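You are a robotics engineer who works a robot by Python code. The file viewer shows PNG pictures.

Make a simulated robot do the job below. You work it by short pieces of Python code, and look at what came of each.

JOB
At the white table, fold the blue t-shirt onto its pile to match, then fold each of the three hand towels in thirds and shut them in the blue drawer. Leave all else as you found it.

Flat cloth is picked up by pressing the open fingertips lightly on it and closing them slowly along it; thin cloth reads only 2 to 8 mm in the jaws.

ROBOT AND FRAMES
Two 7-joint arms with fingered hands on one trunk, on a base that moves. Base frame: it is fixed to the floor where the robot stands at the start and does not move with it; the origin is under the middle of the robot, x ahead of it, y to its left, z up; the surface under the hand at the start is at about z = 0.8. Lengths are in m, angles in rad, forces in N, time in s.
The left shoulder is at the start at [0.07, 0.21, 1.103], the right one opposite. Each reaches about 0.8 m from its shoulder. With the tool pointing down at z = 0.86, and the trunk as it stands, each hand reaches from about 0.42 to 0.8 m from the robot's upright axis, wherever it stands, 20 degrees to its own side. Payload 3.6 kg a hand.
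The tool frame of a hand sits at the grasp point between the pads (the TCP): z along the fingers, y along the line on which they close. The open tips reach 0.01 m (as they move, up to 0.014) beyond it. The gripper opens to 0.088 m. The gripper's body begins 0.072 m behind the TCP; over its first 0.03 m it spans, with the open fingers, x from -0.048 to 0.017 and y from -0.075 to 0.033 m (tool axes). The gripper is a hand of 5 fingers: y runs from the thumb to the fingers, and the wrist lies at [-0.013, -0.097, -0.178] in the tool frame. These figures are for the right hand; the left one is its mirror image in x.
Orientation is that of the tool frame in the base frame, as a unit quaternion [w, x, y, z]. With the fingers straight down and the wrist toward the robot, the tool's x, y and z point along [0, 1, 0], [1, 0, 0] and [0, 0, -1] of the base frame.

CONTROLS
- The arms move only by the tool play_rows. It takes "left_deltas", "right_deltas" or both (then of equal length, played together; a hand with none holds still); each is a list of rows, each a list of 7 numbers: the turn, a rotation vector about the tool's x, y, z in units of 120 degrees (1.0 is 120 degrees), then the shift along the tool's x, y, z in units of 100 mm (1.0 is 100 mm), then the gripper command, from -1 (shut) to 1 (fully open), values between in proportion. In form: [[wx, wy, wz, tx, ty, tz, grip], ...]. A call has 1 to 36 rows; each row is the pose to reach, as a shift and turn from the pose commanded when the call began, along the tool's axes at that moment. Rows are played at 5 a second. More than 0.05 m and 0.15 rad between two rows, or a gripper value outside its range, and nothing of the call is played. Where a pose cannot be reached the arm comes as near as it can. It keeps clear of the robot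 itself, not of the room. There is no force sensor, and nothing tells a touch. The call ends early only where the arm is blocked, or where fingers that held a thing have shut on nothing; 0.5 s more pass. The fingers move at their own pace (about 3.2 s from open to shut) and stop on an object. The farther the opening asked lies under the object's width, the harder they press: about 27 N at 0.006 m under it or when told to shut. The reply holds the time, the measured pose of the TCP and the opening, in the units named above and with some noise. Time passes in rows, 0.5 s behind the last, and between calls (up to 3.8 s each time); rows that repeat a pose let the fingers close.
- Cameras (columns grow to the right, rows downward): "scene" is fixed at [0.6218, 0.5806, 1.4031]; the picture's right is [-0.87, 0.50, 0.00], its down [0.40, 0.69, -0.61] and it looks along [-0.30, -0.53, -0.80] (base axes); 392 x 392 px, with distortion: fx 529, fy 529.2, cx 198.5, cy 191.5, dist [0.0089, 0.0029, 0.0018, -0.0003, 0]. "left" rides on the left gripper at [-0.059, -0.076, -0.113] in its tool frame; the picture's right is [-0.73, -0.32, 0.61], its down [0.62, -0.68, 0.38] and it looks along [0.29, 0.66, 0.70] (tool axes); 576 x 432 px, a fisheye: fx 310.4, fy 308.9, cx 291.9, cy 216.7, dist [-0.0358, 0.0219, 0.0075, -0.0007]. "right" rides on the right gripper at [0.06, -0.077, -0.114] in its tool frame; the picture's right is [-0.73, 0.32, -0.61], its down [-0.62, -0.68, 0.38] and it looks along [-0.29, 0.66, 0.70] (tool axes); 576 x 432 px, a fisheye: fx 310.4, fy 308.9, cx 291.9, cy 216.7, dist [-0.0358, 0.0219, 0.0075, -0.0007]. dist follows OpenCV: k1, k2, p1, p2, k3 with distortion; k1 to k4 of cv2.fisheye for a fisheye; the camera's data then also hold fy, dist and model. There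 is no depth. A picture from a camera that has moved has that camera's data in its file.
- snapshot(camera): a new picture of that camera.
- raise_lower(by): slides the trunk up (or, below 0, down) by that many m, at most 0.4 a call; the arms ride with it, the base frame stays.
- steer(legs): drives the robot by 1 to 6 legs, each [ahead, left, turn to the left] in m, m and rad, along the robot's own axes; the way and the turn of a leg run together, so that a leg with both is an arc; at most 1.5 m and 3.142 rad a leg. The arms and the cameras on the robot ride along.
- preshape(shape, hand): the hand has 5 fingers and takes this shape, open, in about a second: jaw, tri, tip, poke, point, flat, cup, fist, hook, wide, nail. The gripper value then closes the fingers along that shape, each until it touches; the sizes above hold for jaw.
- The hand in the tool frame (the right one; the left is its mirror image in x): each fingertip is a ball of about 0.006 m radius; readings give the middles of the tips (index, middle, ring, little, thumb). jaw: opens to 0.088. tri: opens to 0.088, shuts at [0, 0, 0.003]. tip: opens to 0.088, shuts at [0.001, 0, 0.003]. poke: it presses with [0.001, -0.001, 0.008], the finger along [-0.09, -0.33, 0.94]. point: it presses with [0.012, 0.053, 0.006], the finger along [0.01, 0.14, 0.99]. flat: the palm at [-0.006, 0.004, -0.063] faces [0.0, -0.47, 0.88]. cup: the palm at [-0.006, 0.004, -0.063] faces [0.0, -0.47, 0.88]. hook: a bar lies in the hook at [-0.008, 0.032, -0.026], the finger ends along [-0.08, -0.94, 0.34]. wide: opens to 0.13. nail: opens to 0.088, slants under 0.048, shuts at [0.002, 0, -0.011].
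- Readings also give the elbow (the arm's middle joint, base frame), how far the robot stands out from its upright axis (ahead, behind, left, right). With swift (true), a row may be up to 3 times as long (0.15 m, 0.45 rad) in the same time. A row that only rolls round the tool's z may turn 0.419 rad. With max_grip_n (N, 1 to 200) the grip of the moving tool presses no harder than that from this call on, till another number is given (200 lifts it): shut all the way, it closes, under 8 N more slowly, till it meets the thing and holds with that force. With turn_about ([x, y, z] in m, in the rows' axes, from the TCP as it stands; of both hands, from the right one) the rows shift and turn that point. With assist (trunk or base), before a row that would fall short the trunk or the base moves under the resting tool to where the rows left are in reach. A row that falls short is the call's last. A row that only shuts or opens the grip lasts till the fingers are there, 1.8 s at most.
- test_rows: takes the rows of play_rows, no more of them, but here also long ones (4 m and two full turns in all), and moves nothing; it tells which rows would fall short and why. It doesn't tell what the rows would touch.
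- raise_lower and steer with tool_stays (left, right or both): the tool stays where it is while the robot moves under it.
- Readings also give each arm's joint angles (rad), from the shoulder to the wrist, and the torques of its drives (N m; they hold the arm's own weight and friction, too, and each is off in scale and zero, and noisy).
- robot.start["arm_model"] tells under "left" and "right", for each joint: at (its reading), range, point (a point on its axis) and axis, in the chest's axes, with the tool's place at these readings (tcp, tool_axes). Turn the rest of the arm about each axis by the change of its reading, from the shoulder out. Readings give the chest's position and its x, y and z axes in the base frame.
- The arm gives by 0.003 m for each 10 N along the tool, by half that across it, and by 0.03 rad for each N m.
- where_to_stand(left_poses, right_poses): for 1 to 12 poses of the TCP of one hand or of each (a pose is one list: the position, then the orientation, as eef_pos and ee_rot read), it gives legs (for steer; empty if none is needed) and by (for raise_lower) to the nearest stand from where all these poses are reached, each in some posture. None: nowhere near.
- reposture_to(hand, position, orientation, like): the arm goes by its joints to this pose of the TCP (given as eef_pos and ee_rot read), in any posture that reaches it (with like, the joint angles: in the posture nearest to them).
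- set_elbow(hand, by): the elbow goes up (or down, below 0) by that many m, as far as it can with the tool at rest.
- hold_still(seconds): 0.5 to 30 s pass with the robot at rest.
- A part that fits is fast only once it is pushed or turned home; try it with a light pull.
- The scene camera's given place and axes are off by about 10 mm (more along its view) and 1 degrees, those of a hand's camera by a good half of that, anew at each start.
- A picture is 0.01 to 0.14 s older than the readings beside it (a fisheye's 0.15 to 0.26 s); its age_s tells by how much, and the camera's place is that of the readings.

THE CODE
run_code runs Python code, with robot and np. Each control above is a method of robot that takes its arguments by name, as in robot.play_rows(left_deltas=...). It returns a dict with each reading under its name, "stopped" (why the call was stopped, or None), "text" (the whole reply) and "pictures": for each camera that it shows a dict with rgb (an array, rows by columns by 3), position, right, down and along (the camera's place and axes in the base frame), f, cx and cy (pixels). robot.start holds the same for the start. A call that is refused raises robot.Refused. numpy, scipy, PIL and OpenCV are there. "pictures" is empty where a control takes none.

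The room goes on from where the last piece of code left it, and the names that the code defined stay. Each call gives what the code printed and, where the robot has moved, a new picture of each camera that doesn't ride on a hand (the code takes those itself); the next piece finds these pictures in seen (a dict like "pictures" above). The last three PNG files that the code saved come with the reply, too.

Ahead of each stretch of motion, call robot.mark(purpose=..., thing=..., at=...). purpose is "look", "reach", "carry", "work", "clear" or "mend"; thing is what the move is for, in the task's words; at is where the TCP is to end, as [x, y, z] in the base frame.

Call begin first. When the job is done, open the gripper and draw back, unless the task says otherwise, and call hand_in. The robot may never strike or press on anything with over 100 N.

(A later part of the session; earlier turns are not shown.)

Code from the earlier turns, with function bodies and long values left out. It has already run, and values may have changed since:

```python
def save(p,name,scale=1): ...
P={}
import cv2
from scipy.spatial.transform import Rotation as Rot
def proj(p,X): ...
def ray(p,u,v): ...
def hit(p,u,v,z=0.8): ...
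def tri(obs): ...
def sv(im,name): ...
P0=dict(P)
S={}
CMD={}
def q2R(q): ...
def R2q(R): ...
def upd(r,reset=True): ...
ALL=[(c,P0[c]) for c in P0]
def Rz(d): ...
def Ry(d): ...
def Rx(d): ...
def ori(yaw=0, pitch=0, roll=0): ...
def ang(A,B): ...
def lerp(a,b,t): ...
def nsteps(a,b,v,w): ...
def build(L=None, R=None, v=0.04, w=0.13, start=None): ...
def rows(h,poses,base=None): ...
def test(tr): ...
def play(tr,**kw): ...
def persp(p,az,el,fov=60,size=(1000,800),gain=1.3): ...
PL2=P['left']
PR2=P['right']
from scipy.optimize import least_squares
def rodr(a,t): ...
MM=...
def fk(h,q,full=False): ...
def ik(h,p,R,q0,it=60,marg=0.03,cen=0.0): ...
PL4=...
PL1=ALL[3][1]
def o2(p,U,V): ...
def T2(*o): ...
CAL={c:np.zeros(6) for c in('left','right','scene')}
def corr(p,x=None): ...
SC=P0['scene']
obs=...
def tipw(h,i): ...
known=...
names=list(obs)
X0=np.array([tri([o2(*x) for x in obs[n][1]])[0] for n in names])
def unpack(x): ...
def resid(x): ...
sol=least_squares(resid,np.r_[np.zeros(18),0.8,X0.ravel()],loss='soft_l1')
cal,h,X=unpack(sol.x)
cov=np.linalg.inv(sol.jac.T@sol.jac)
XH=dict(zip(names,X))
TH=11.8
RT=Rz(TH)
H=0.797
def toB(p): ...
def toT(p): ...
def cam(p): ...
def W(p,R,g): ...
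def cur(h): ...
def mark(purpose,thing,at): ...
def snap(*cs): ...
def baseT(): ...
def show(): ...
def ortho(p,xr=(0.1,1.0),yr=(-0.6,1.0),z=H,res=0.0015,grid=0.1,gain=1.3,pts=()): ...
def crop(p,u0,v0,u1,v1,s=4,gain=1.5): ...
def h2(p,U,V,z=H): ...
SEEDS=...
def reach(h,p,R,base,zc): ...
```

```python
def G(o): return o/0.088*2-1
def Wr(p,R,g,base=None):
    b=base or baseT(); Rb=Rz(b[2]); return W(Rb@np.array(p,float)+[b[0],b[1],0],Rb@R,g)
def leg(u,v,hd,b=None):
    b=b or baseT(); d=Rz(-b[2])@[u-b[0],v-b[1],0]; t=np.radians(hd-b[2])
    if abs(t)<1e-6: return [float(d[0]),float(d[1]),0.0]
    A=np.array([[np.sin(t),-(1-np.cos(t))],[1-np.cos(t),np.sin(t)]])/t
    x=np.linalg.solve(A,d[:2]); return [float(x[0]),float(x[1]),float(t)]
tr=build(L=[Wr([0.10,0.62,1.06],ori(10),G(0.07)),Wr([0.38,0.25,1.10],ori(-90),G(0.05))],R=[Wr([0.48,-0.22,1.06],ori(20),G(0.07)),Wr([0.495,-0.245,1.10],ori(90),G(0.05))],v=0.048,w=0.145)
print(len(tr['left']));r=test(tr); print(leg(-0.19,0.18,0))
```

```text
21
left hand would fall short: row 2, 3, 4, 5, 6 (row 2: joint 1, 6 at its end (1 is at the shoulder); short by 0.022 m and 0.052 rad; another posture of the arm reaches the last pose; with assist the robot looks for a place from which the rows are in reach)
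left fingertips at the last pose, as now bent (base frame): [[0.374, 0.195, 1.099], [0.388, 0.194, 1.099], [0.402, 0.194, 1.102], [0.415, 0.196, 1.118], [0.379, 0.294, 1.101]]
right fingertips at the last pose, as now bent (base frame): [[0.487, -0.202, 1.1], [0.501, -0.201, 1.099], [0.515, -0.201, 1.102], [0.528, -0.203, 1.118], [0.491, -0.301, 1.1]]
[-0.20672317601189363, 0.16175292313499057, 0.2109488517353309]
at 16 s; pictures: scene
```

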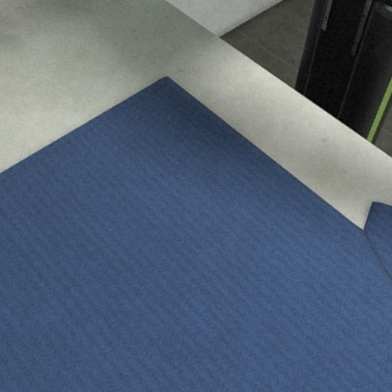

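```python
tr=build(L=[Wr([0.02,0.62,1.04],ori(50),G(0.08)),Wr([0.30,0.46,1.08],ori(-15),G(0.065)),Wr([0.38,0.25,1.10],ori(-90),G(0.05))],
         R=[Wr([0.465,-0.21,1.05],ori(0),G(0.08)),Wr([0.48,-0.23,1.08],ori(45),G(0.065)),Wr([0.495,-0.245,1.10],ori(90),G(0.05))],v=0.048,w=0.145)
print(len(tr['left']));r=test(tr)
if 'every row is in reach' in r['text']:
    mark('reach','the blue t-shirt: near sleeve and near hem corner',[0.305,-0.055,0.91])
    play(tr); show()
    upd(robot.steer(legs=[leg(-0.19,0.18,0)])); show()
    upd(robot.raise_lower(by=-0.19)); show()
    snap('left','right','scene')
    save(P['left'],'left.png',2);save(P['right'],'right.png',2)
    print(S['left_fingertips'],S['right_fingertips'])
```

```text
24
every row is in reach
left fingertips at the last pose, as now bent (base frame): [[0.374, 0.195, 1.099], [0.388, 0.194, 1.099], [0.402, 0.194, 1.102], [0.415, 0.196, 1.118], [0.379, 0.294, 1.101]]
right fingertips at the last pose, as now bent (base frame): [[0.487, -0.202, 1.1], [0.501, -0.201, 1.099], [0.515, -0.201, 1.102], [0.528, -0.203, 1.118], [0.491, -0.301, 1.1]]
t 22.0 stopped None baseT [-2.0000e-03 -2.0000e-03 -1.2086e+01] chest z 1.3929
left [0.4207 0.1618 1.1018] cmd [0.4221 0.1626 1.1   ] angerr 0.008 open 0.0499 q [-0.808, 2.559, -0.08, 2.047, 0.496, 0.525, 0.646] elbow [0.35 0.32 1.55]
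right [ 0.4289 -0.3464  1.102 ] cmd [ 0.4309 -0.3455  1.1   ] angerr 0.007 open 0.0496 q [1.536, 1.047, -1.88, 1.567, 2.231, -0.979, -1.358] elbow [ 0.15 -0.5   1.38]
t 24.7 stopped None baseT [-0.19   0.184  0.118] chest z 1.3929
left [0.1898 0.4249 1.101 ] cmd [0.1898 0.4249 1.101 ] angerr 0.000 open 0.0499 q [-0.81, 2.559, -0.079, 2.047, 0.497, 0.525, 0.644] elbow [0.08 0.56 1.55]
right [ 0.3041 -0.0706  1.1006] cmd [ 0.3041 -0.0706  1.1006] angerr 0.000 open 0.0496 q [1.534, 1.045, -1.878, 1.564, 2.231, -0.979, -1.358] elbow [ 0.06 -0.28  1.38]
t 27.6 stopped None baseT [-0.19   0.184  0.118] chest z 1.2033
left [0.1883 0.4253 0.9121] cmd [0.1883 0.4253 0.9121] angerr 0.000 open 0.0499 q [-0.81, 2.557, -0.077, 2.047, 0.496, 0.524, 0.648] elbow [0.08 0.56 1.36]
right [ 0.3028 -0.07    0.912 ] cmd [ 0.3028 -0.07    0.912 ] angerr 0.000 open 0.0496 q [1.531, 1.045, -1.874, 1.562, 2.229, -0.981, -1.356] elbow [ 0.06 -0.28  1.19]
[[-0.0054, 0.0307, 0.0028], [0.0092, 0.0312, 0.0029], [0.0225, 0.0308, -0.0001], [0.0359, 0.0325, -0.01], [-0.0002, -0.0319, 0.002]] [[0.0055, 0.0311, 0.0033], [-0.0091, 0.0309, 0.003], [-0.0226, 0.0321, -0.0002], [-0.0362, 0.0331, -0.0098], [0.0005, -0.0307, 0.002]]
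at 28 s; pictures: scene, left.png, right.png
```

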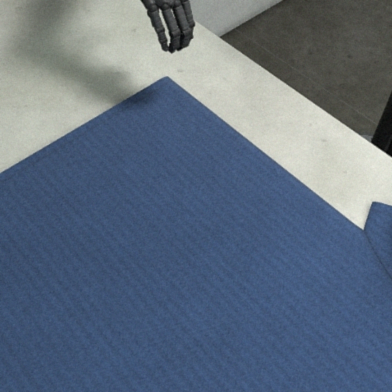

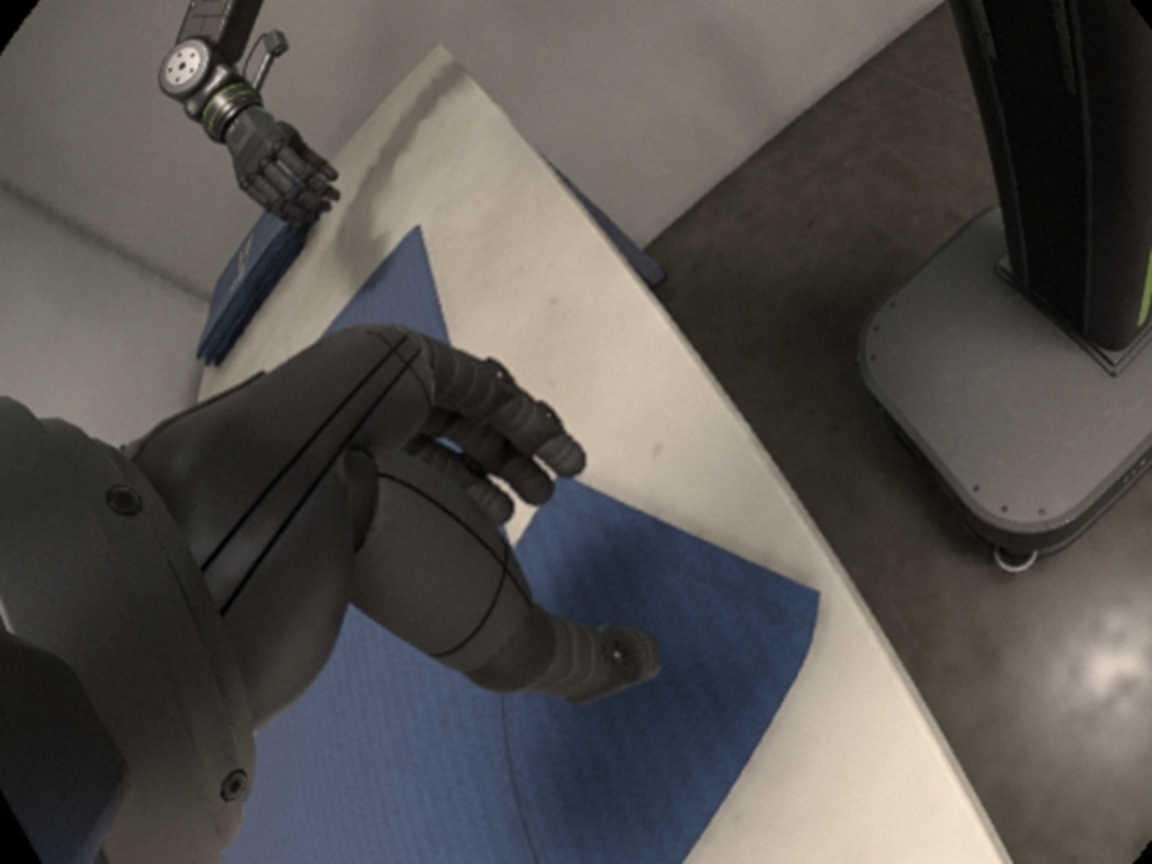

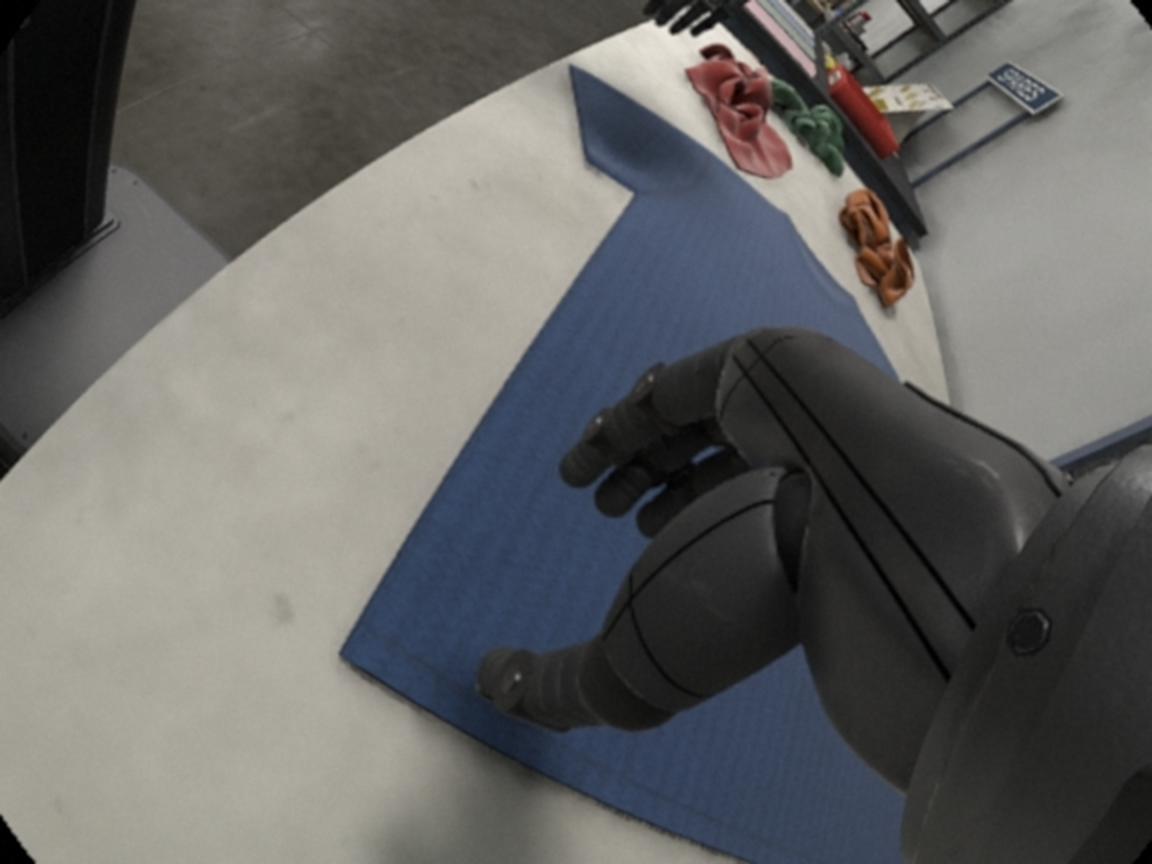

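```python
L5,R5=P['left'],P['right']
z=H+0.002
print('L: sleeve outer',h2(L5,820,592,z).round(4),'hem',h2(L5,419,225,z).round(4),'table corner',h2(L5,442,44).round(3))
print('R: hem',h2(R5,340,654,z).round(4),'sleeve outer',h2(R5,571,65,z).round(4),'inner',h2(R5,586,160,z).round(4),'armpit',h2(R5,634,193,z).round(4))
T2((L5,820,592),(R5,571,65));T2((L5,419,225),(R5,340,654))
for U,V in[(615,200),(700,370),(820,540),(990,850)]: print(h2(L5,U,V).round(3))
sv(ortho(L5,xr=(0.1,0.45),yr=(0.2,0.65),res=0.0005,z=z,grid=0.05,gain=1.6),'a.png')
sv(ortho(R5,xr=(0.15,0.5),yr=(-0.2,0.25),res=0.0005,z=z,grid=0.05,gain=1.6),'b.png')
print(S['left_joint torques'],S['right_joint torques'])
```

```text
L: sleeve outer [0.1614 0.4342 0.799 ] hem [ 0.294  -0.0943  0.799 ] table corner [ 0.152 -0.71   0.797]
R: hem [ 0.2926 -0.0932  0.799 ] sleeve outer [0.162  0.4394 0.799 ] inner [0.2422 0.3058 0.799 ] armpit [0.29   0.3227 0.799 ]
[0.1619 0.4348 0.8007] [0.0008 0.0008]
[ 0.2931 -0.0932  0.7993] [0.0006 0.0006]
[0.129 0.137 0.797]
[0.153 0.305 0.797]
[0.151 0.415 0.797]
[0.154 0.556 0.797]
[10.11, 2.92, 2.5, -0.99, 0.21, 0.29, -0.05] [11.05, 0.14, 6.13, -0.42, 0.47, 0.15, 0.0]
at 28 s; pictures: a.png, b.png
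```

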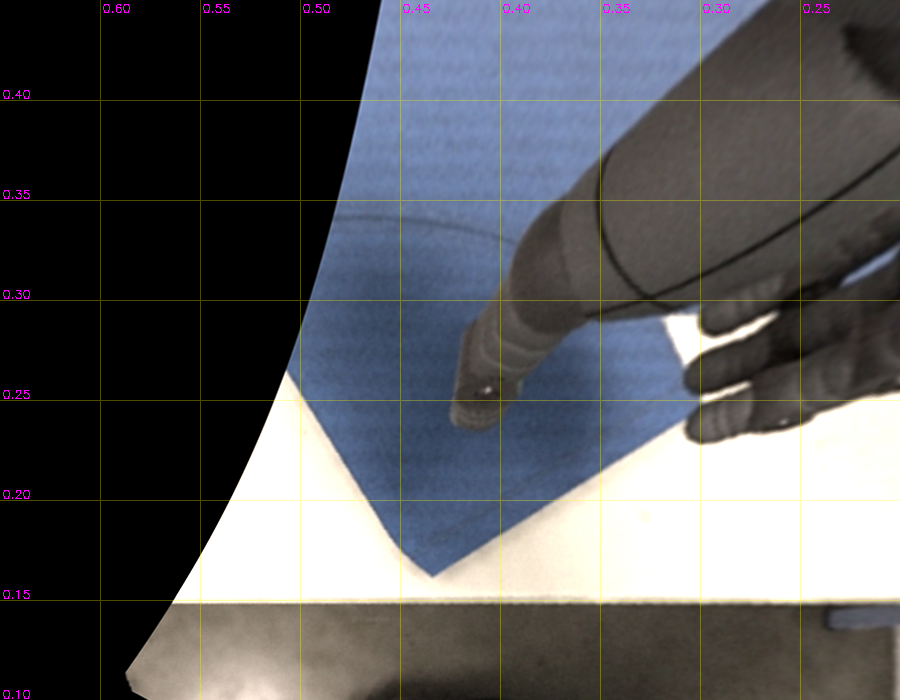

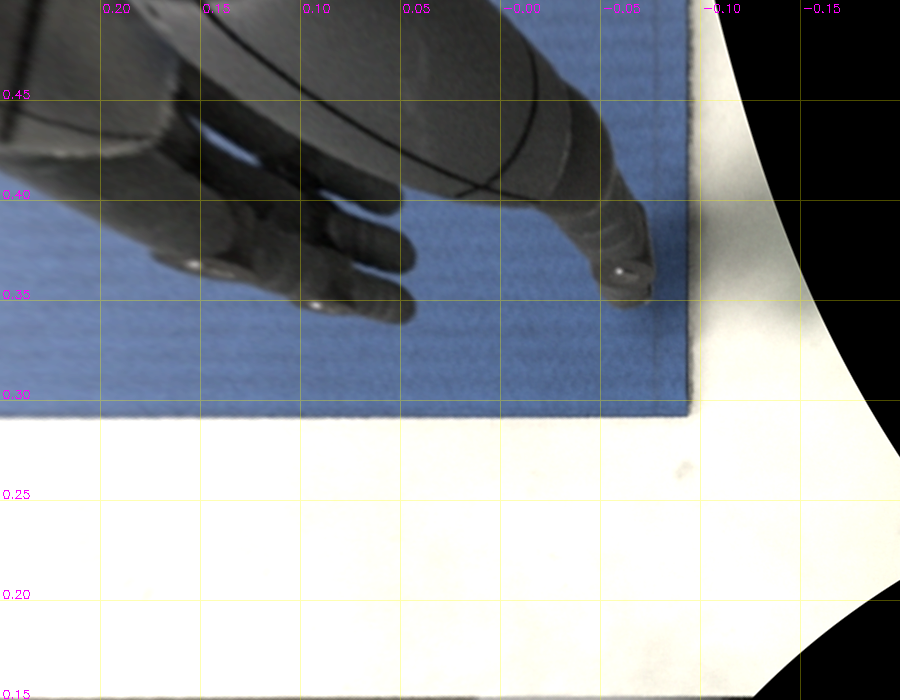

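```python
def tips(h):
    return (toT(S[h+'_eef_pos'])+ (RT.T@q2R(S[h+'_ee_rot'])@np.array(S[h+'_fingertips']).T).T)
def showt():
    for h in('left','right'): print(h,'tips z',tips(h)[:,2].round(4),'local z',[t[2] for t in S[h+'_fingertips']],'tq',S[h+'_joint torques'])
g=G(0.05)
mark('reach','the blue t-shirt: near sleeve and near hem corner',[0.310,-0.051,0.8065])
tr=build(L=[W([0.203,0.417,0.822],ori(-90),g),W([0.203,0.417,0.8065],ori(-90),g)],R=[W([0.310,-0.051,0.822],ori(90),g),W([0.310,-0.051,0.8065],ori(90),g)],v=[0.03,0.006])
play(tr);show();showt()
```

```text
!! time: 29.1
left_eef_pos: [0.1131, 0.4503, 0.8255]
left_ee_rot: [0.001, 0.995, 0.104, 0.001]
left_opening: 0.0499
left_shape: jaw
left_fingertips: [[-0.0054, 0.0307, 0.0028], [0.0092, 0.0312, 0.0029], [0.0225, 0.0308, -0.0001], [0.0359, 0.0325, -0.01], [-0.0002, -0.0319, 0.002]]
left_joint angles: [-1.157, 2.534, 0.087, 1.848, 0.586, 0.469, 0.506]
left_joint torques: [11.2, 2.26, 2.47, -0.51, 0.22, 0.48, -0.03]
left_elbow: [0.005, 0.578, 1.278]
left hand out of reach, approached as far as the arm can: row 4 (row 4: joint 1, 2 at its end (1 is at the shoulder); short by 0.004 m and 0.0 rad)
right_eef_pos: [0.3133, 0.0135, 0.8213]
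right_ee_rot: [0.001, -0.102, 0.995, 0.003]
right_opening: 0.0496
right_shape: jaw
right_fingertips: [[0.0055, 0.0311, 0.0033], [-0.0091, 0.0309, 0.003], [-0.0226, 0.0321, -0.0002], [-0.0362, 0.0331, -0.0098], [0.0005, -0.0307, 0.002]]
right_joint angles: [1.328, 0.902, -1.873, 1.391, 2.262, -0.848, -1.494]
right_joint torques: [11.72, 1.08, 5.77, -0.42, 0.47, 0.02, -0.06]
right_elbow: [0.136, -0.23, 1.144]
left joints allow a turn about the tool's z of: [0.0, -0.349]
right joints allow a turn about the tool's z of: [0.524, -1.222]
trunk travel left (down, up): [-0.739, 0.201]
robot x, y, heading: [-0.2238, 0.1411, 0.208]
stands out: [0.55, 0.27, 0.45, 0.5]
chest position: [-0.2193, 0.138, 1.203]
chest axes: [[0.978, 0.2087, -0.0026], [-0.2087, 0.978, 0.0], [0.0025, 0.0006, 1.0]]
t 29.1 stopped None baseT [-0.19   0.184  0.118] chest z 1.203
left [0.2028 0.4177 0.8255] cmd [0.2028 0.4177 0.8255] angerr 0.000 open 0.0499 q [-1.157, 2.534, 0.087, 1.848, 0.586, 0.469, 0.506] elbow [0.12 0.56 1.28]
right [ 0.3094 -0.0509  0.8213] cmd [ 0.3094 -0.0509  0.8213] angerr 0.000 open 0.0496 q [1.328, 0.902, -1.873, 1.391, 2.262, -0.848, -1.494] elbow [ 0.09 -0.25  1.14]
left tips z [0.8228 0.8227 0.8257 0.8356 0.8234] local z [0.0028, 0.0029, -0.0001, -0.01, 0.002] tq [11.2, 2.26, 2.47, -0.51, 0.22, 0.48, -0.03]
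right tips z [0.8182 0.8185 0.8217 0.8314 0.8191] local z [0.0033, 0.003, -0.0002, -0.0098, 0.002] tq [11.72, 1.08, 5.77, -0.42, 0.47, 0.02, -0.06]
at 29 s; pictures: scene
```

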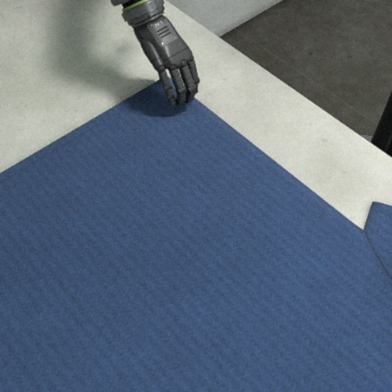

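```python
def selfmotion(h,q,sgn,n=200,step=0.05):
    q=np.array(q,float);p,R=fk(h,q);m=MM[h];prev=None;out=[]
    for i in range(n):
        pp,RR,pts,axs=fk(h,q,True)
        J=np.vstack([np.cross(axs,pp-pts).T,0.3*axs.T]);nv=np.linalg.svd(J)[2][-1]
        if prev is None:
            dz=fk(h,q+1e-3*nv,True)[2][3][2]-pts[3][2]
            if dz*sgn<0: nv=-nv
        elif nv@prev<0: nv=-nv
        prev=nv;q=q+step*nv
        for _ in range(3):
            pp,RR,pts,axs=fk(h,q,True);J=np.vstack([np.cross(axs,pp-pts).T,0.3*axs.T])
            q=q+np.linalg.pinv(J)@np.r_[p-pp,0.3*cv2.Rodrigues(R@RR.T)[0].ravel()]
        ok=((q>=m['rng'][:,0]-0.01)&(q<=m['rng'][:,1]+0.01)).all()
        out.append((q.copy(),pts[3],ok))
    return out
for q,e,ok in selfmotion('left',S['left_joint angles'],-1,120)[::6]: print(q.round(2),e.round(2),ok)
```

```text
[-1.16  2.52  0.1   1.85  0.55  0.46  0.53] [0.31 0.38 0.08] True
[-1.17  2.44  0.17  1.85  0.33  0.43  0.71] [0.3  0.4  0.07] False
[-1.19  2.37  0.24  1.85  0.12  0.41  0.89] [0.29 0.42 0.06] False
[-1.22  2.31  0.32  1.85 -0.1   0.41  1.07] [0.28 0.43 0.05] False
[-1.26  2.24  0.4   1.85 -0.31  0.42  1.25] [0.27 0.44 0.04] False
[-1.31  2.17  0.5   1.85 -0.52  0.45  1.41] [0.25 0.45 0.02] False
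[-1.39  2.11  0.64  1.85 -0.71  0.5   1.56] [0.24 0.46 0.01] False
[-1.51  2.04  0.8   1.85 -0.88  0.57  1.68] [ 0.23  0.47 -0.01] False
[-1.65  1.99  1.    1.85 -1.01  0.63  1.77] [ 0.21  0.48 -0.03] False
[-1.81  1.96  1.21  1.85 -1.11  0.7   1.83] [ 0.2   0.48 -0.04] False
[-1.99  1.94  1.42  1.85 -1.19  0.76  1.87] [ 0.19  0.48 -0.06] False
[-2.17  1.94  1.64  1.85 -1.26  0.83  1.9 ] [ 0.18  0.48 -0.07] False
[-2.34  1.95  1.86  1.85 -1.33  0.89  1.93] [ 0.17  0.48 -0.09] False
[-2.52  1.98  2.08  1.85 -1.39  0.97  1.95] [ 0.16  0.48 -0.11] False
[-2.68  2.03  2.3   1.85 -1.46  1.06  1.96] [ 0.15  0.47 -0.13] False
[-2.83  2.11  2.51  1.85 -1.54  1.17  1.97] [ 0.14  0.46 -0.16] False
[-2.94  2.22  2.71  1.85 -1.64  1.3   1.97] [ 0.13  0.45 -0.18] False
[-3.02  2.35  2.88  1.85 -1.74  1.45  1.95] [ 0.12  0.42 -0.22] False
[-3.06  2.51  3.03  1.85 -1.86  1.61  1.91] [ 0.12  0.39 -0.25] False
[-3.06  2.67  3.17  1.85 -1.99  1.77  1.85] [ 0.12  0.35 -0.27] False
at 29 s; pictures: none, as the robot has not moved
```

```python
def chestpose():
    return np.array(S['chest position']),np.array(S['chest axes']).T
def tochest(w):
    c,A=chestpose(); U_,_,Vt=np.linalg.svd(A);A=U_@Vt; return A.T@(w[0]-c),A.T@w[1]
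w=W([0.203,0.417,0.93],ori(-90),g)
qa,e=ik('left',*tochest(w),S['left_joint angles']);print(qa.round(2),e)
for seed in([1.3,1.1,-1.87,1.7,2.2,-0.85,-1.4],[1.5,1.2,-2.0,1.9,1.8,-0.9,-1.],[1.0,1.3,-1.5,1.9,1.5,-0.7,-1.]):
    qb,e=ik('left',*tochest(w),seed);print(qb.round(2),e,fk('left',qb,True)[2][3].round(2))
    print([ (fk('left',qa+(qb-qa)*t)[0]-tochest(w)[0]).round(2).tolist() for t in np.linspace(0,1,7)])
```

```text
[-0.78  2.53 -0.02  2.01  0.35  0.56  0.83] 3.429981180997612e-05
[ 1.55  1.3  -1.87  2.01  2.03 -0.92 -1.13] 6.862556205987245e-06 [ 0.18  0.5  -0.01]
[[-0.0, 0.0, 0.0], [0.06, 0.13, 0.06], [0.05, 0.23, 0.07], [0.03, 0.26, 0.03], [0.02, 0.19, -0.02], [0.02, 0.08, -0.03], [-0.0, -0.0, 0.0]]
[ 1.57  1.3  -1.89  2.01  2.04 -0.91 -1.13] 0.00013269558768163686 [ 0.18  0.5  -0.01]
[[-0.0, 0.0, 0.0], [0.06, 0.13, 0.06], [0.05, 0.24, 0.07], [0.03, 0.26, 0.03], [0.02, 0.19, -0.02], [0.02, 0.08, -0.03], [-0.0, -0.0, -0.0]]
[ 1.14  1.31 -1.4   2.01  1.93 -1.02 -1.07] 1.4662148198902648e-05 [ 0.17  0.5  -0.04]
[[-0.0, 0.0, 0.0], [0.07, 0.11, 0.05], [0.07, 0.21, 0.07], [0.05, 0.24, 0.04], [0.03, 0.2, -0.01], [0.02, 0.1, -0.02], [-0.0, 0.0, -0.0]]
at 29 s; pictures: none, as the robot has not moved
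```

```python
def repost(h,w,like):
    r=robot.reposture_to(hand=h,position=[float(x) for x in w[0]],orientation=[float(x) for x in R2q(w[1])],like=[float(x) for x in like])
    o='right' if h=='left' else 'left'; keep=CMD[o]; upd(r); CMD[o]=keep; return r
mark('mend','left arm posture for the sleeve',[0.203,0.417,0.94])
play(build(L=[W([0.203,0.417,0.95],ori(-90),g)],v=0.045))
r=repost('left',W([0.203,0.417,0.94],ori(-90),g),[1.3,1.3,-1.6,2.0,1.97,-0.97,-1.1]);show()
tr=build(L=[W([0.203,0.417,0.822],ori(-90),g),W([0.203,0.417,0.8065],ori(-90),g),W([0.19,0.417,0.87],ori(-90),g),W([0.0,0.417,0.87],ori(-90),g),W([0.2,0.417,0.98],ori(-90),g),W([0.41,0.417,0.82],ori(-90),g)],
  R=[W([0.310,-0.051,0.822],ori(90),g),W([0.310,-0.051,0.8065],ori(90),g),W([0.30,-0.025,0.84],ori(90),g),W([0.11,-0.025,0.84],ori(90),g),W([0.2,-0.025,0.89],ori(90),g),W([0.29,-0.025,0.82],ori(90),g)])
r=test(tr)
```

```text
t 34.0 stopped None baseT [-0.19   0.184  0.118] chest z 1.2031
left [0.203  0.4161 0.9394] cmd [0.203  0.4161 0.9394] angerr 0.000 open 0.0499 q [1.258, 1.316, -1.499, 2.03, 1.96, -1.014, -1.063] elbow [-0.02  0.68  1.17]
right [ 0.31   -0.0505  0.8211] cmd [ 0.3094 -0.0509  0.8213] angerr 0.010 open 0.0496 q [1.332, 0.895, -1.876, 1.384, 2.258, -0.853, -1.485] elbow [ 0.09 -0.25  1.14]
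left hand would fall short: row 11 (row 11: joint 4 at its end (1 is at the shoulder); short by 0.006 m and 0.0 rad; another posture of the arm reaches the last pose; with assist the robot looks for a place from which the rows are in reach)
left fingertips at the last pose, as now bent (base frame): [[0.317, 0.463, 0.818], [0.331, 0.466, 0.818], [0.345, 0.468, 0.821], [0.358, 0.469, 0.831], [0.309, 0.525, 0.819]]
right fingertips at the last pose, as now bent (base frame): [[0.278, 0.065, 0.816], [0.292, 0.068, 0.817], [0.306, 0.072, 0.82], [0.318, 0.076, 0.83], [0.296, 0.006, 0.818]]
at 34 s; pictures: scene
```

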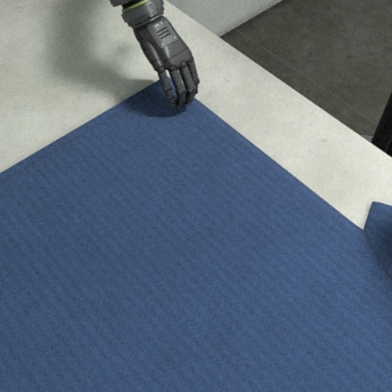

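```python
def go(L=None,R=None,v=0.04,w=0.13,check=True,**kw):
    tr=build(L,R,v,w)
    if check:
        kw2={}
        for h in tr:
            ps=tr[h]
            if len(ps)>36: ps=[ps[i] for i in np.unique(np.linspace(0,len(ps)-1,36).round().astype(int))]
            kw2[h+'_deltas']=rows(h,ps)
        r=robot.test_rows(**kw2)
        if 'every row is in reach' not in r['text']:
            print(r['text']); raise RuntimeError('not reachable, nothing moved')
    if not play(tr,**kw): raise RuntimeError('stopped')
    return tr
mark('reach','the blue t-shirt: near sleeve and near hem corner',[0.203,0.417,0.8065])
go(L=[W([0.203,0.417,0.822],ori(-90),g),W([0.203,0.417,0.8065],ori(-90),g)],R=[W([0.310,-0.051,0.8215],ori(90),g),W([0.310,-0.051,0.8065],ori(90),g)],v=[0.035,0.006])
show();showt()
```

```text
t 36.0 stopped None baseT [-0.19   0.184  0.118] chest z 1.2042
left [0.2029 0.4172 0.8107] cmd [0.203  0.417  0.8065] angerr 0.010 open 0.0496 q [1.03, 1.173, -1.609, 1.806, 1.915, -0.77, -1.278] elbow [0.   0.66 1.13]
right [ 0.3103 -0.0504  0.8104] cmd [ 0.31   -0.051   0.8065] angerr 0.003 open 0.0496 q [1.295, 0.874, -1.861, 1.344, 2.269, -0.848, -1.518] elbow [ 0.09 -0.25  1.14]
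left tips z [0.808  0.8079 0.811  0.8209 0.8086] local z [0.0028, 0.0029, -0.0001, -0.01, 0.002] tq [5.12, 3.22, 1.87, 0.14, -0.6, -0.3, -0.08]
right tips z [0.8071 0.8075 0.8107 0.8203 0.8075] local z [0.0034, 0.003, -0.0002, -0.0098, 0.0028] tq [8.84, 1.14, 2.82, -0.51, -0.18, -0.15, 0.01]
at 36 s; pictures: scene
```

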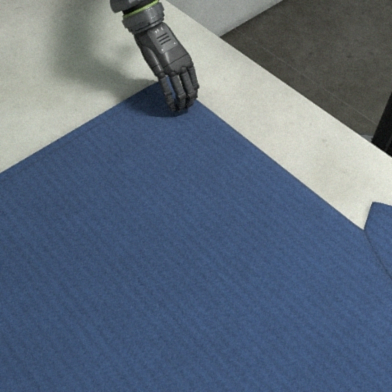

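```python
def pinch_rows(h,o0,shift,dz=0.0,step=0.004,tail=3):
    # shift: +1 the fingers stay, -1 the thumb stays, 0 both move
    p,R,_=CMD[h]; os_=list(np.arange(o0-step,0.0119,-step))+[0.0]*tail; out=[]
    for i,o in enumerate(os_):
        oo=max(o0-step*(i+1),0.004)
        out.append([p+R[:,1]*shift*(o0-oo)/2+np.array([0,0,dz]),R,G(o)])
    return out
mark('work','pinch the blue t-shirt',[0.310,-0.028,0.808])
play({'left':pinch_rows('left',0.05,0,0.0013),'right':pinch_rows('right',0.05,1,0.0013)})
show();showt()
snap('left','right','scene')
sv(np.hstack([crop(P['left'],180,160,440,400,3,1.8),crop(P['right'],140,160,400,400,3,1.8)]),'a.png'); sv(crop(P['scene'],100,20,260,180,5,1.4),'b.png')
```

```text
t 39.1 stopped None baseT [-0.19   0.184  0.118] chest z 1.204
left [0.2033 0.4177 0.8108] cmd [0.203  0.417  0.8078] angerr 0.007 open 0.0078 q [1.031, 1.173, -1.609, 1.806, 1.911, -0.773, -1.274] elbow [0.   0.66 1.13]
right [ 0.3104 -0.0277  0.81  ] cmd [ 0.31   -0.028   0.8078] angerr 0.003 open 0.0104 q [1.297, 0.843, -1.862, 1.37, 2.238, -0.817, -1.456] elbow [ 0.1  -0.24  1.14]
left tips z [0.8084 0.8092 0.8107 0.8212 0.8114] local z [0.0024, 0.0016, 0.0001, -0.0103, -0.0006] tq [6.22, 3.54, 2.8, 0.56, -0.23, -0.37, -0.02]
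right tips z [0.8069 0.8081 0.8099 0.8208 0.8118] local z [0.0031, 0.0019, 0.0001, -0.0108, -0.0018] tq [10.39, 1.19, 3.94, -0.68, -0.17, 0.25, -0.07]
at 39 s; pictures: scene, a.png, b.png
```

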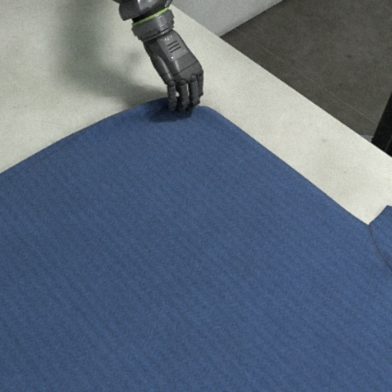

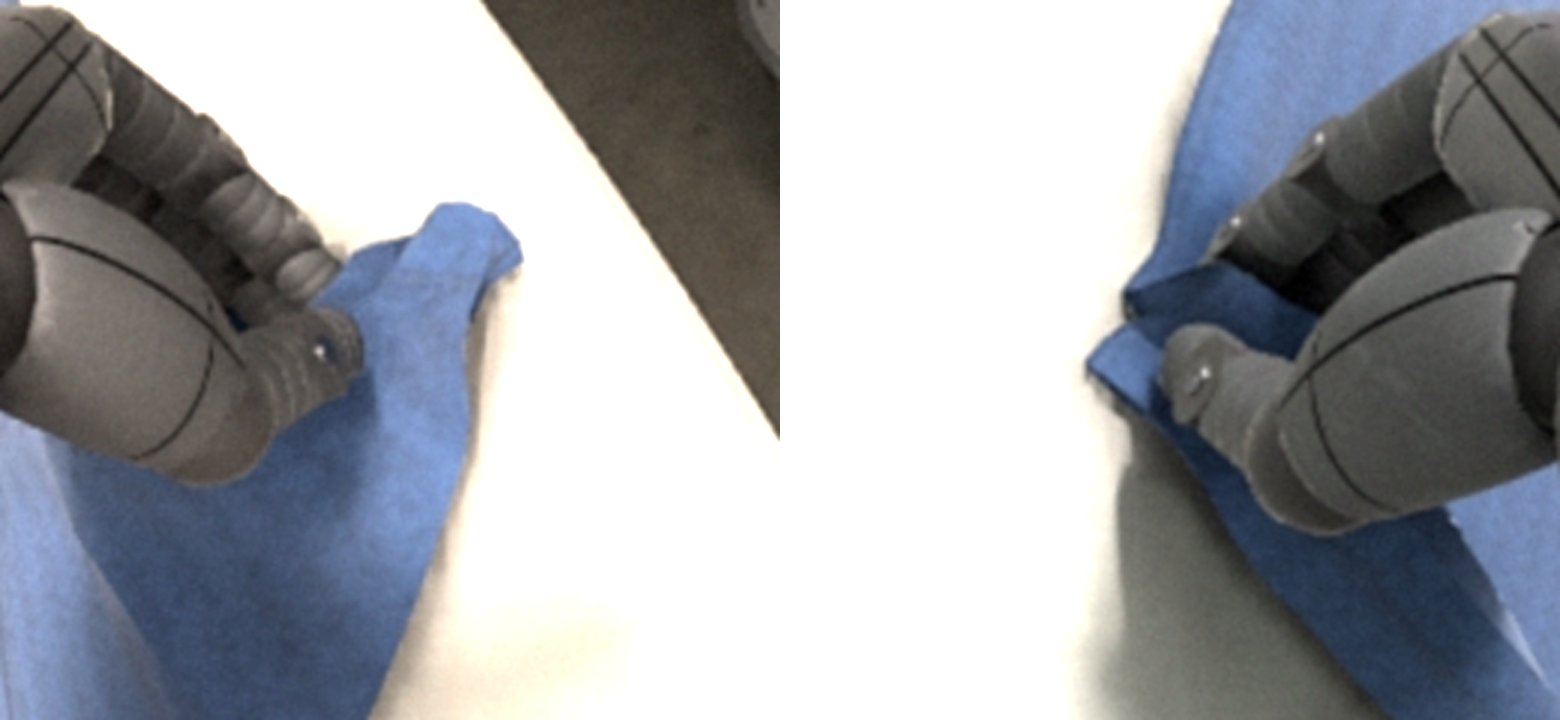

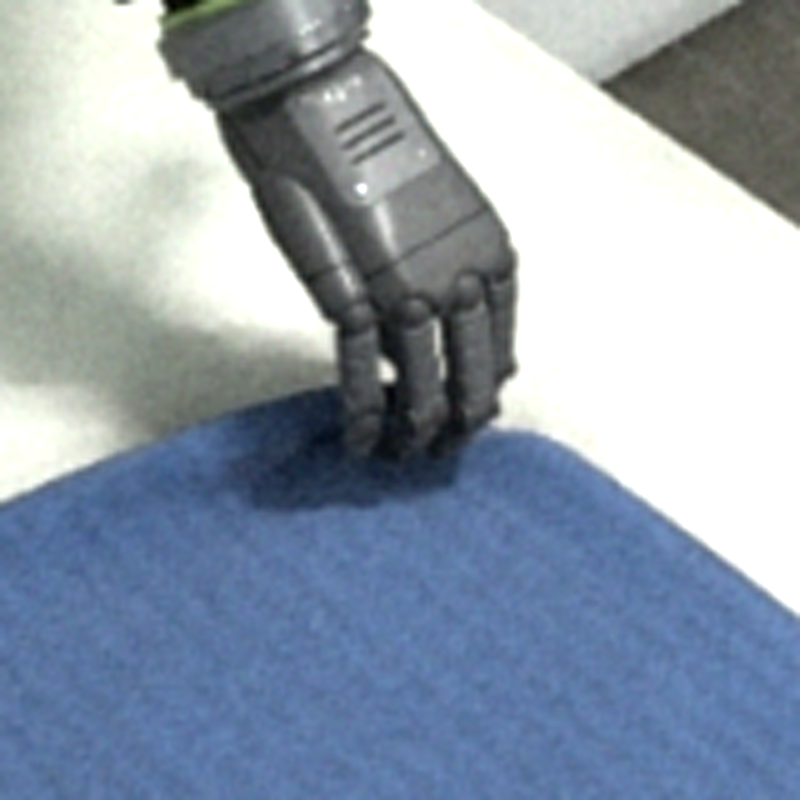

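```python
H=0.80
mark('work','the blue t-shirt: draw it within reach',[0.11,-0.028,0.835])
go(L=[W([0.198,0.417,0.835],ori(-90),-1),W([0.003,0.417,0.84],ori(-90),-1)],R=[W([0.306,-0.028,0.83],ori(90),-1),W([0.11,-0.028,0.835],ori(90),-1)],v=[0.01,0.018])
show()
snap('left','right','scene')
save(P['left'],'left.png',2);save(P['right'],'right.png',2)
sv(ortho(P['scene'],xr=(0.0,0.85),yr=(-0.4,0.6),res=0.00125,z=0.8015,grid=0.1,gain=1.3),'a.png')
```

```text
t 42.6 stopped None baseT [-0.19   0.184  0.118] chest z 1.2025
left [0.0035 0.4165 0.8404] cmd [0.003 0.417 0.84 ] angerr 0.008 open 0.0032 q [0.813, 1.66, -1.744, 2.449, 1.485, -0.51, -1.065] elbow [-0.12  0.7   1.2 ]
right [ 0.1116 -0.0277  0.8352] cmd [ 0.11  -0.028  0.835] angerr 0.005 open 0.0084 q [1.422, 1.33, -2.14, 2.21, 1.686, -0.557, -0.988] elbow [-0.02 -0.32  1.17]
at 43 s; pictures: scene, left.png, right.png, a.png
```

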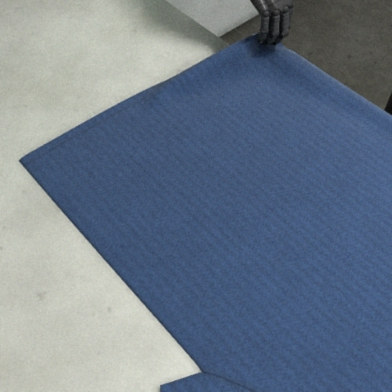

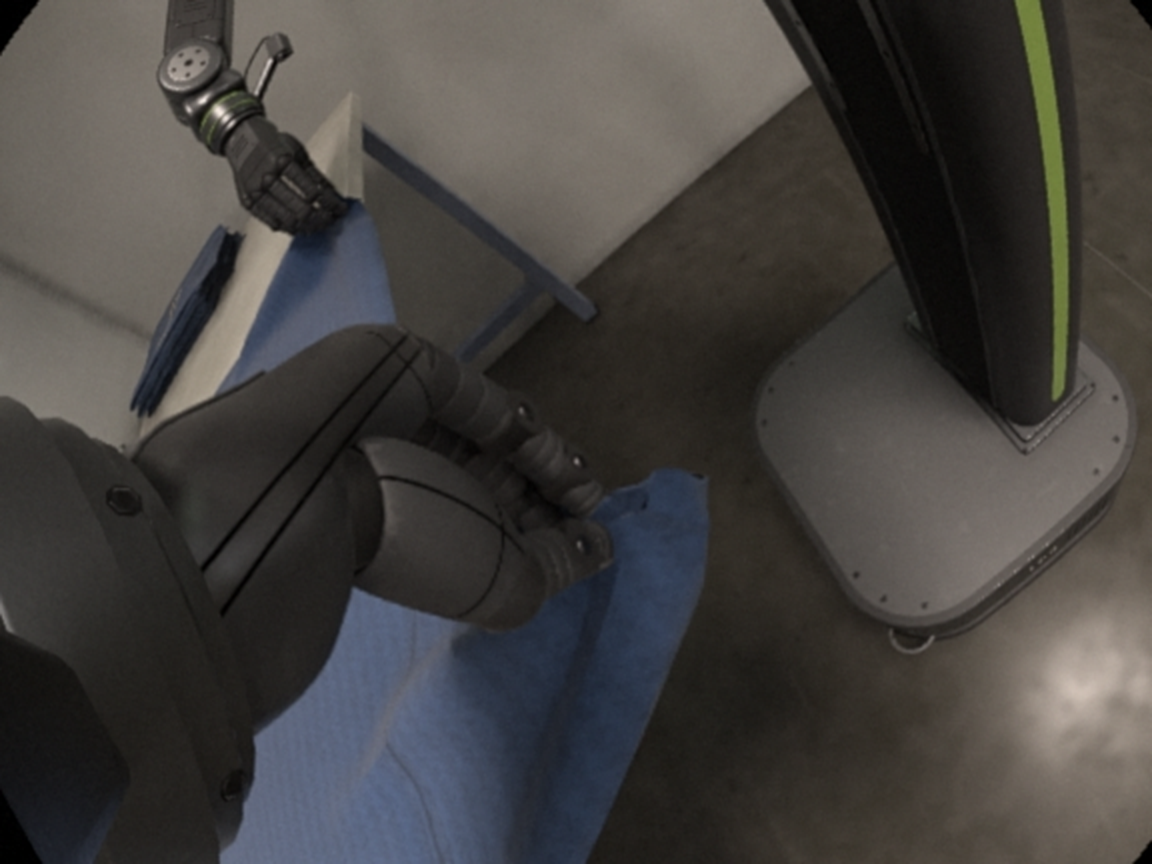

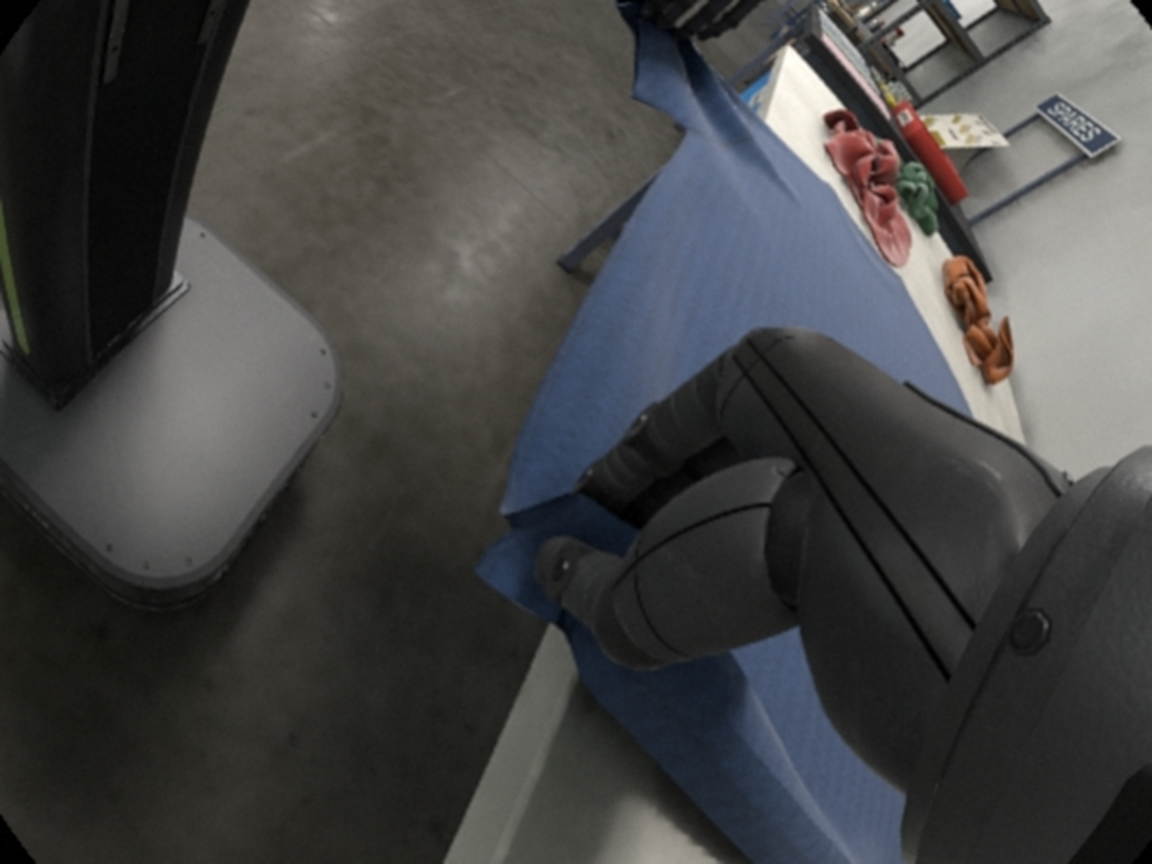

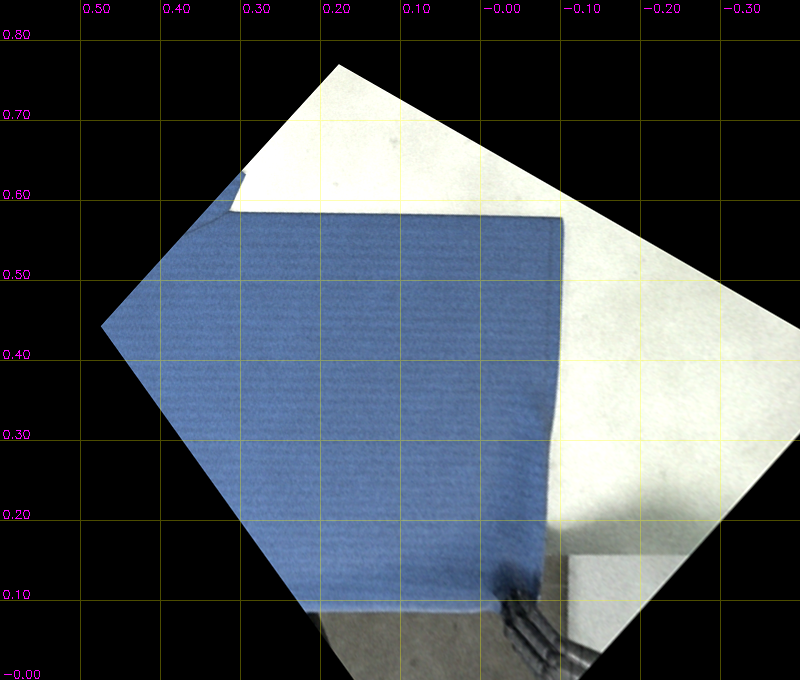

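```python
def arc(p0,p1,hgt,n,R0,R1,g=-1):
    p0=np.array(p0,float);p1=np.array(p1,float);out=[];rv=Rot.from_matrix(R0.T@R1).as_rotvec()
    for i in range(1,n+1):
        t=i/n; a=np.pi*t; s=(1-np.cos(a))/2
        p=p0+(p1-p0)*s; p[2]=p0[2]+(p1[2]-p0[2])*t+hgt*np.sin(a)
        out.append(W(p,R0@Rot.from_rotvec(rv*t).as_matrix(),g))
    return out
def run(tr,**kw):
    kw2={}
    for h in tr:
        ps=tr[h]
        if len(ps)>36: ps=[ps[i] for i in np.unique(np.linspace(0,len(ps)-1,36).round().astype(int))]
        kw2[h+'_deltas']=rows(h,ps)
    r=robot.test_rows(**kw2)
    if 'every row is in reach' not in r['text']:
        print(r['text']); raise RuntimeError('not reachable, nothing moved')
    if not play(tr,**kw): raise RuntimeError('stopped')
Rr=ori(90,0,25);print(Rr[:,2])
aL=arc([0.025,0.417,0.865],[0.40,0.415,0.822],0.12,22,ori(-90),ori(-90))
aR=arc([0.118,-0.029,0.842],[0.281,-0.034,0.822],0.042,22,ori(90),Rr)
tr={'left':[W([0.012,0.417,0.85],ori(-90),-1)]+aL,'right':[W([0.113,-0.028,0.838],ori(90),-1)]+aR}
mark('work','the blue t-shirt: fold the near side in',[0.40,0.415,0.822])
run(tr);show()
snap('left','right','scene')
save(P['left'],'left.png',2);save(P['right'],'right.png',2)
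sv(ortho(P['scene'],xr=(0.0,0.85),yr=(-0.4,0.6),res=0.001,z=0.8015,grid=0.1,gain=1.3),'a.png')
```

```text
[-4.22618262e-01  9.38401050e-17 -9.06307787e-01]
t 48.9 stopped None baseT [-0.19   0.184  0.118] chest z 1.2032
left [0.4007 0.4169 0.8225] cmd [0.4   0.415 0.822] angerr 0.008 open 0.0032 q [1.131, 0.555, -1.347, 0.724, 2.007, -1.241, -1.62] elbow [0.13 0.53 1.09]
right [ 0.2816 -0.0336  0.8229] cmd [ 0.281 -0.034  0.822] angerr 0.006 open 0.0084 q [1.299, 0.7, -1.881, 1.091, 2.407, -1.255, -1.351] elbow [ 0.12 -0.21  1.13]
at 49 s; pictures: scene, left.png, right.png, a.png
```

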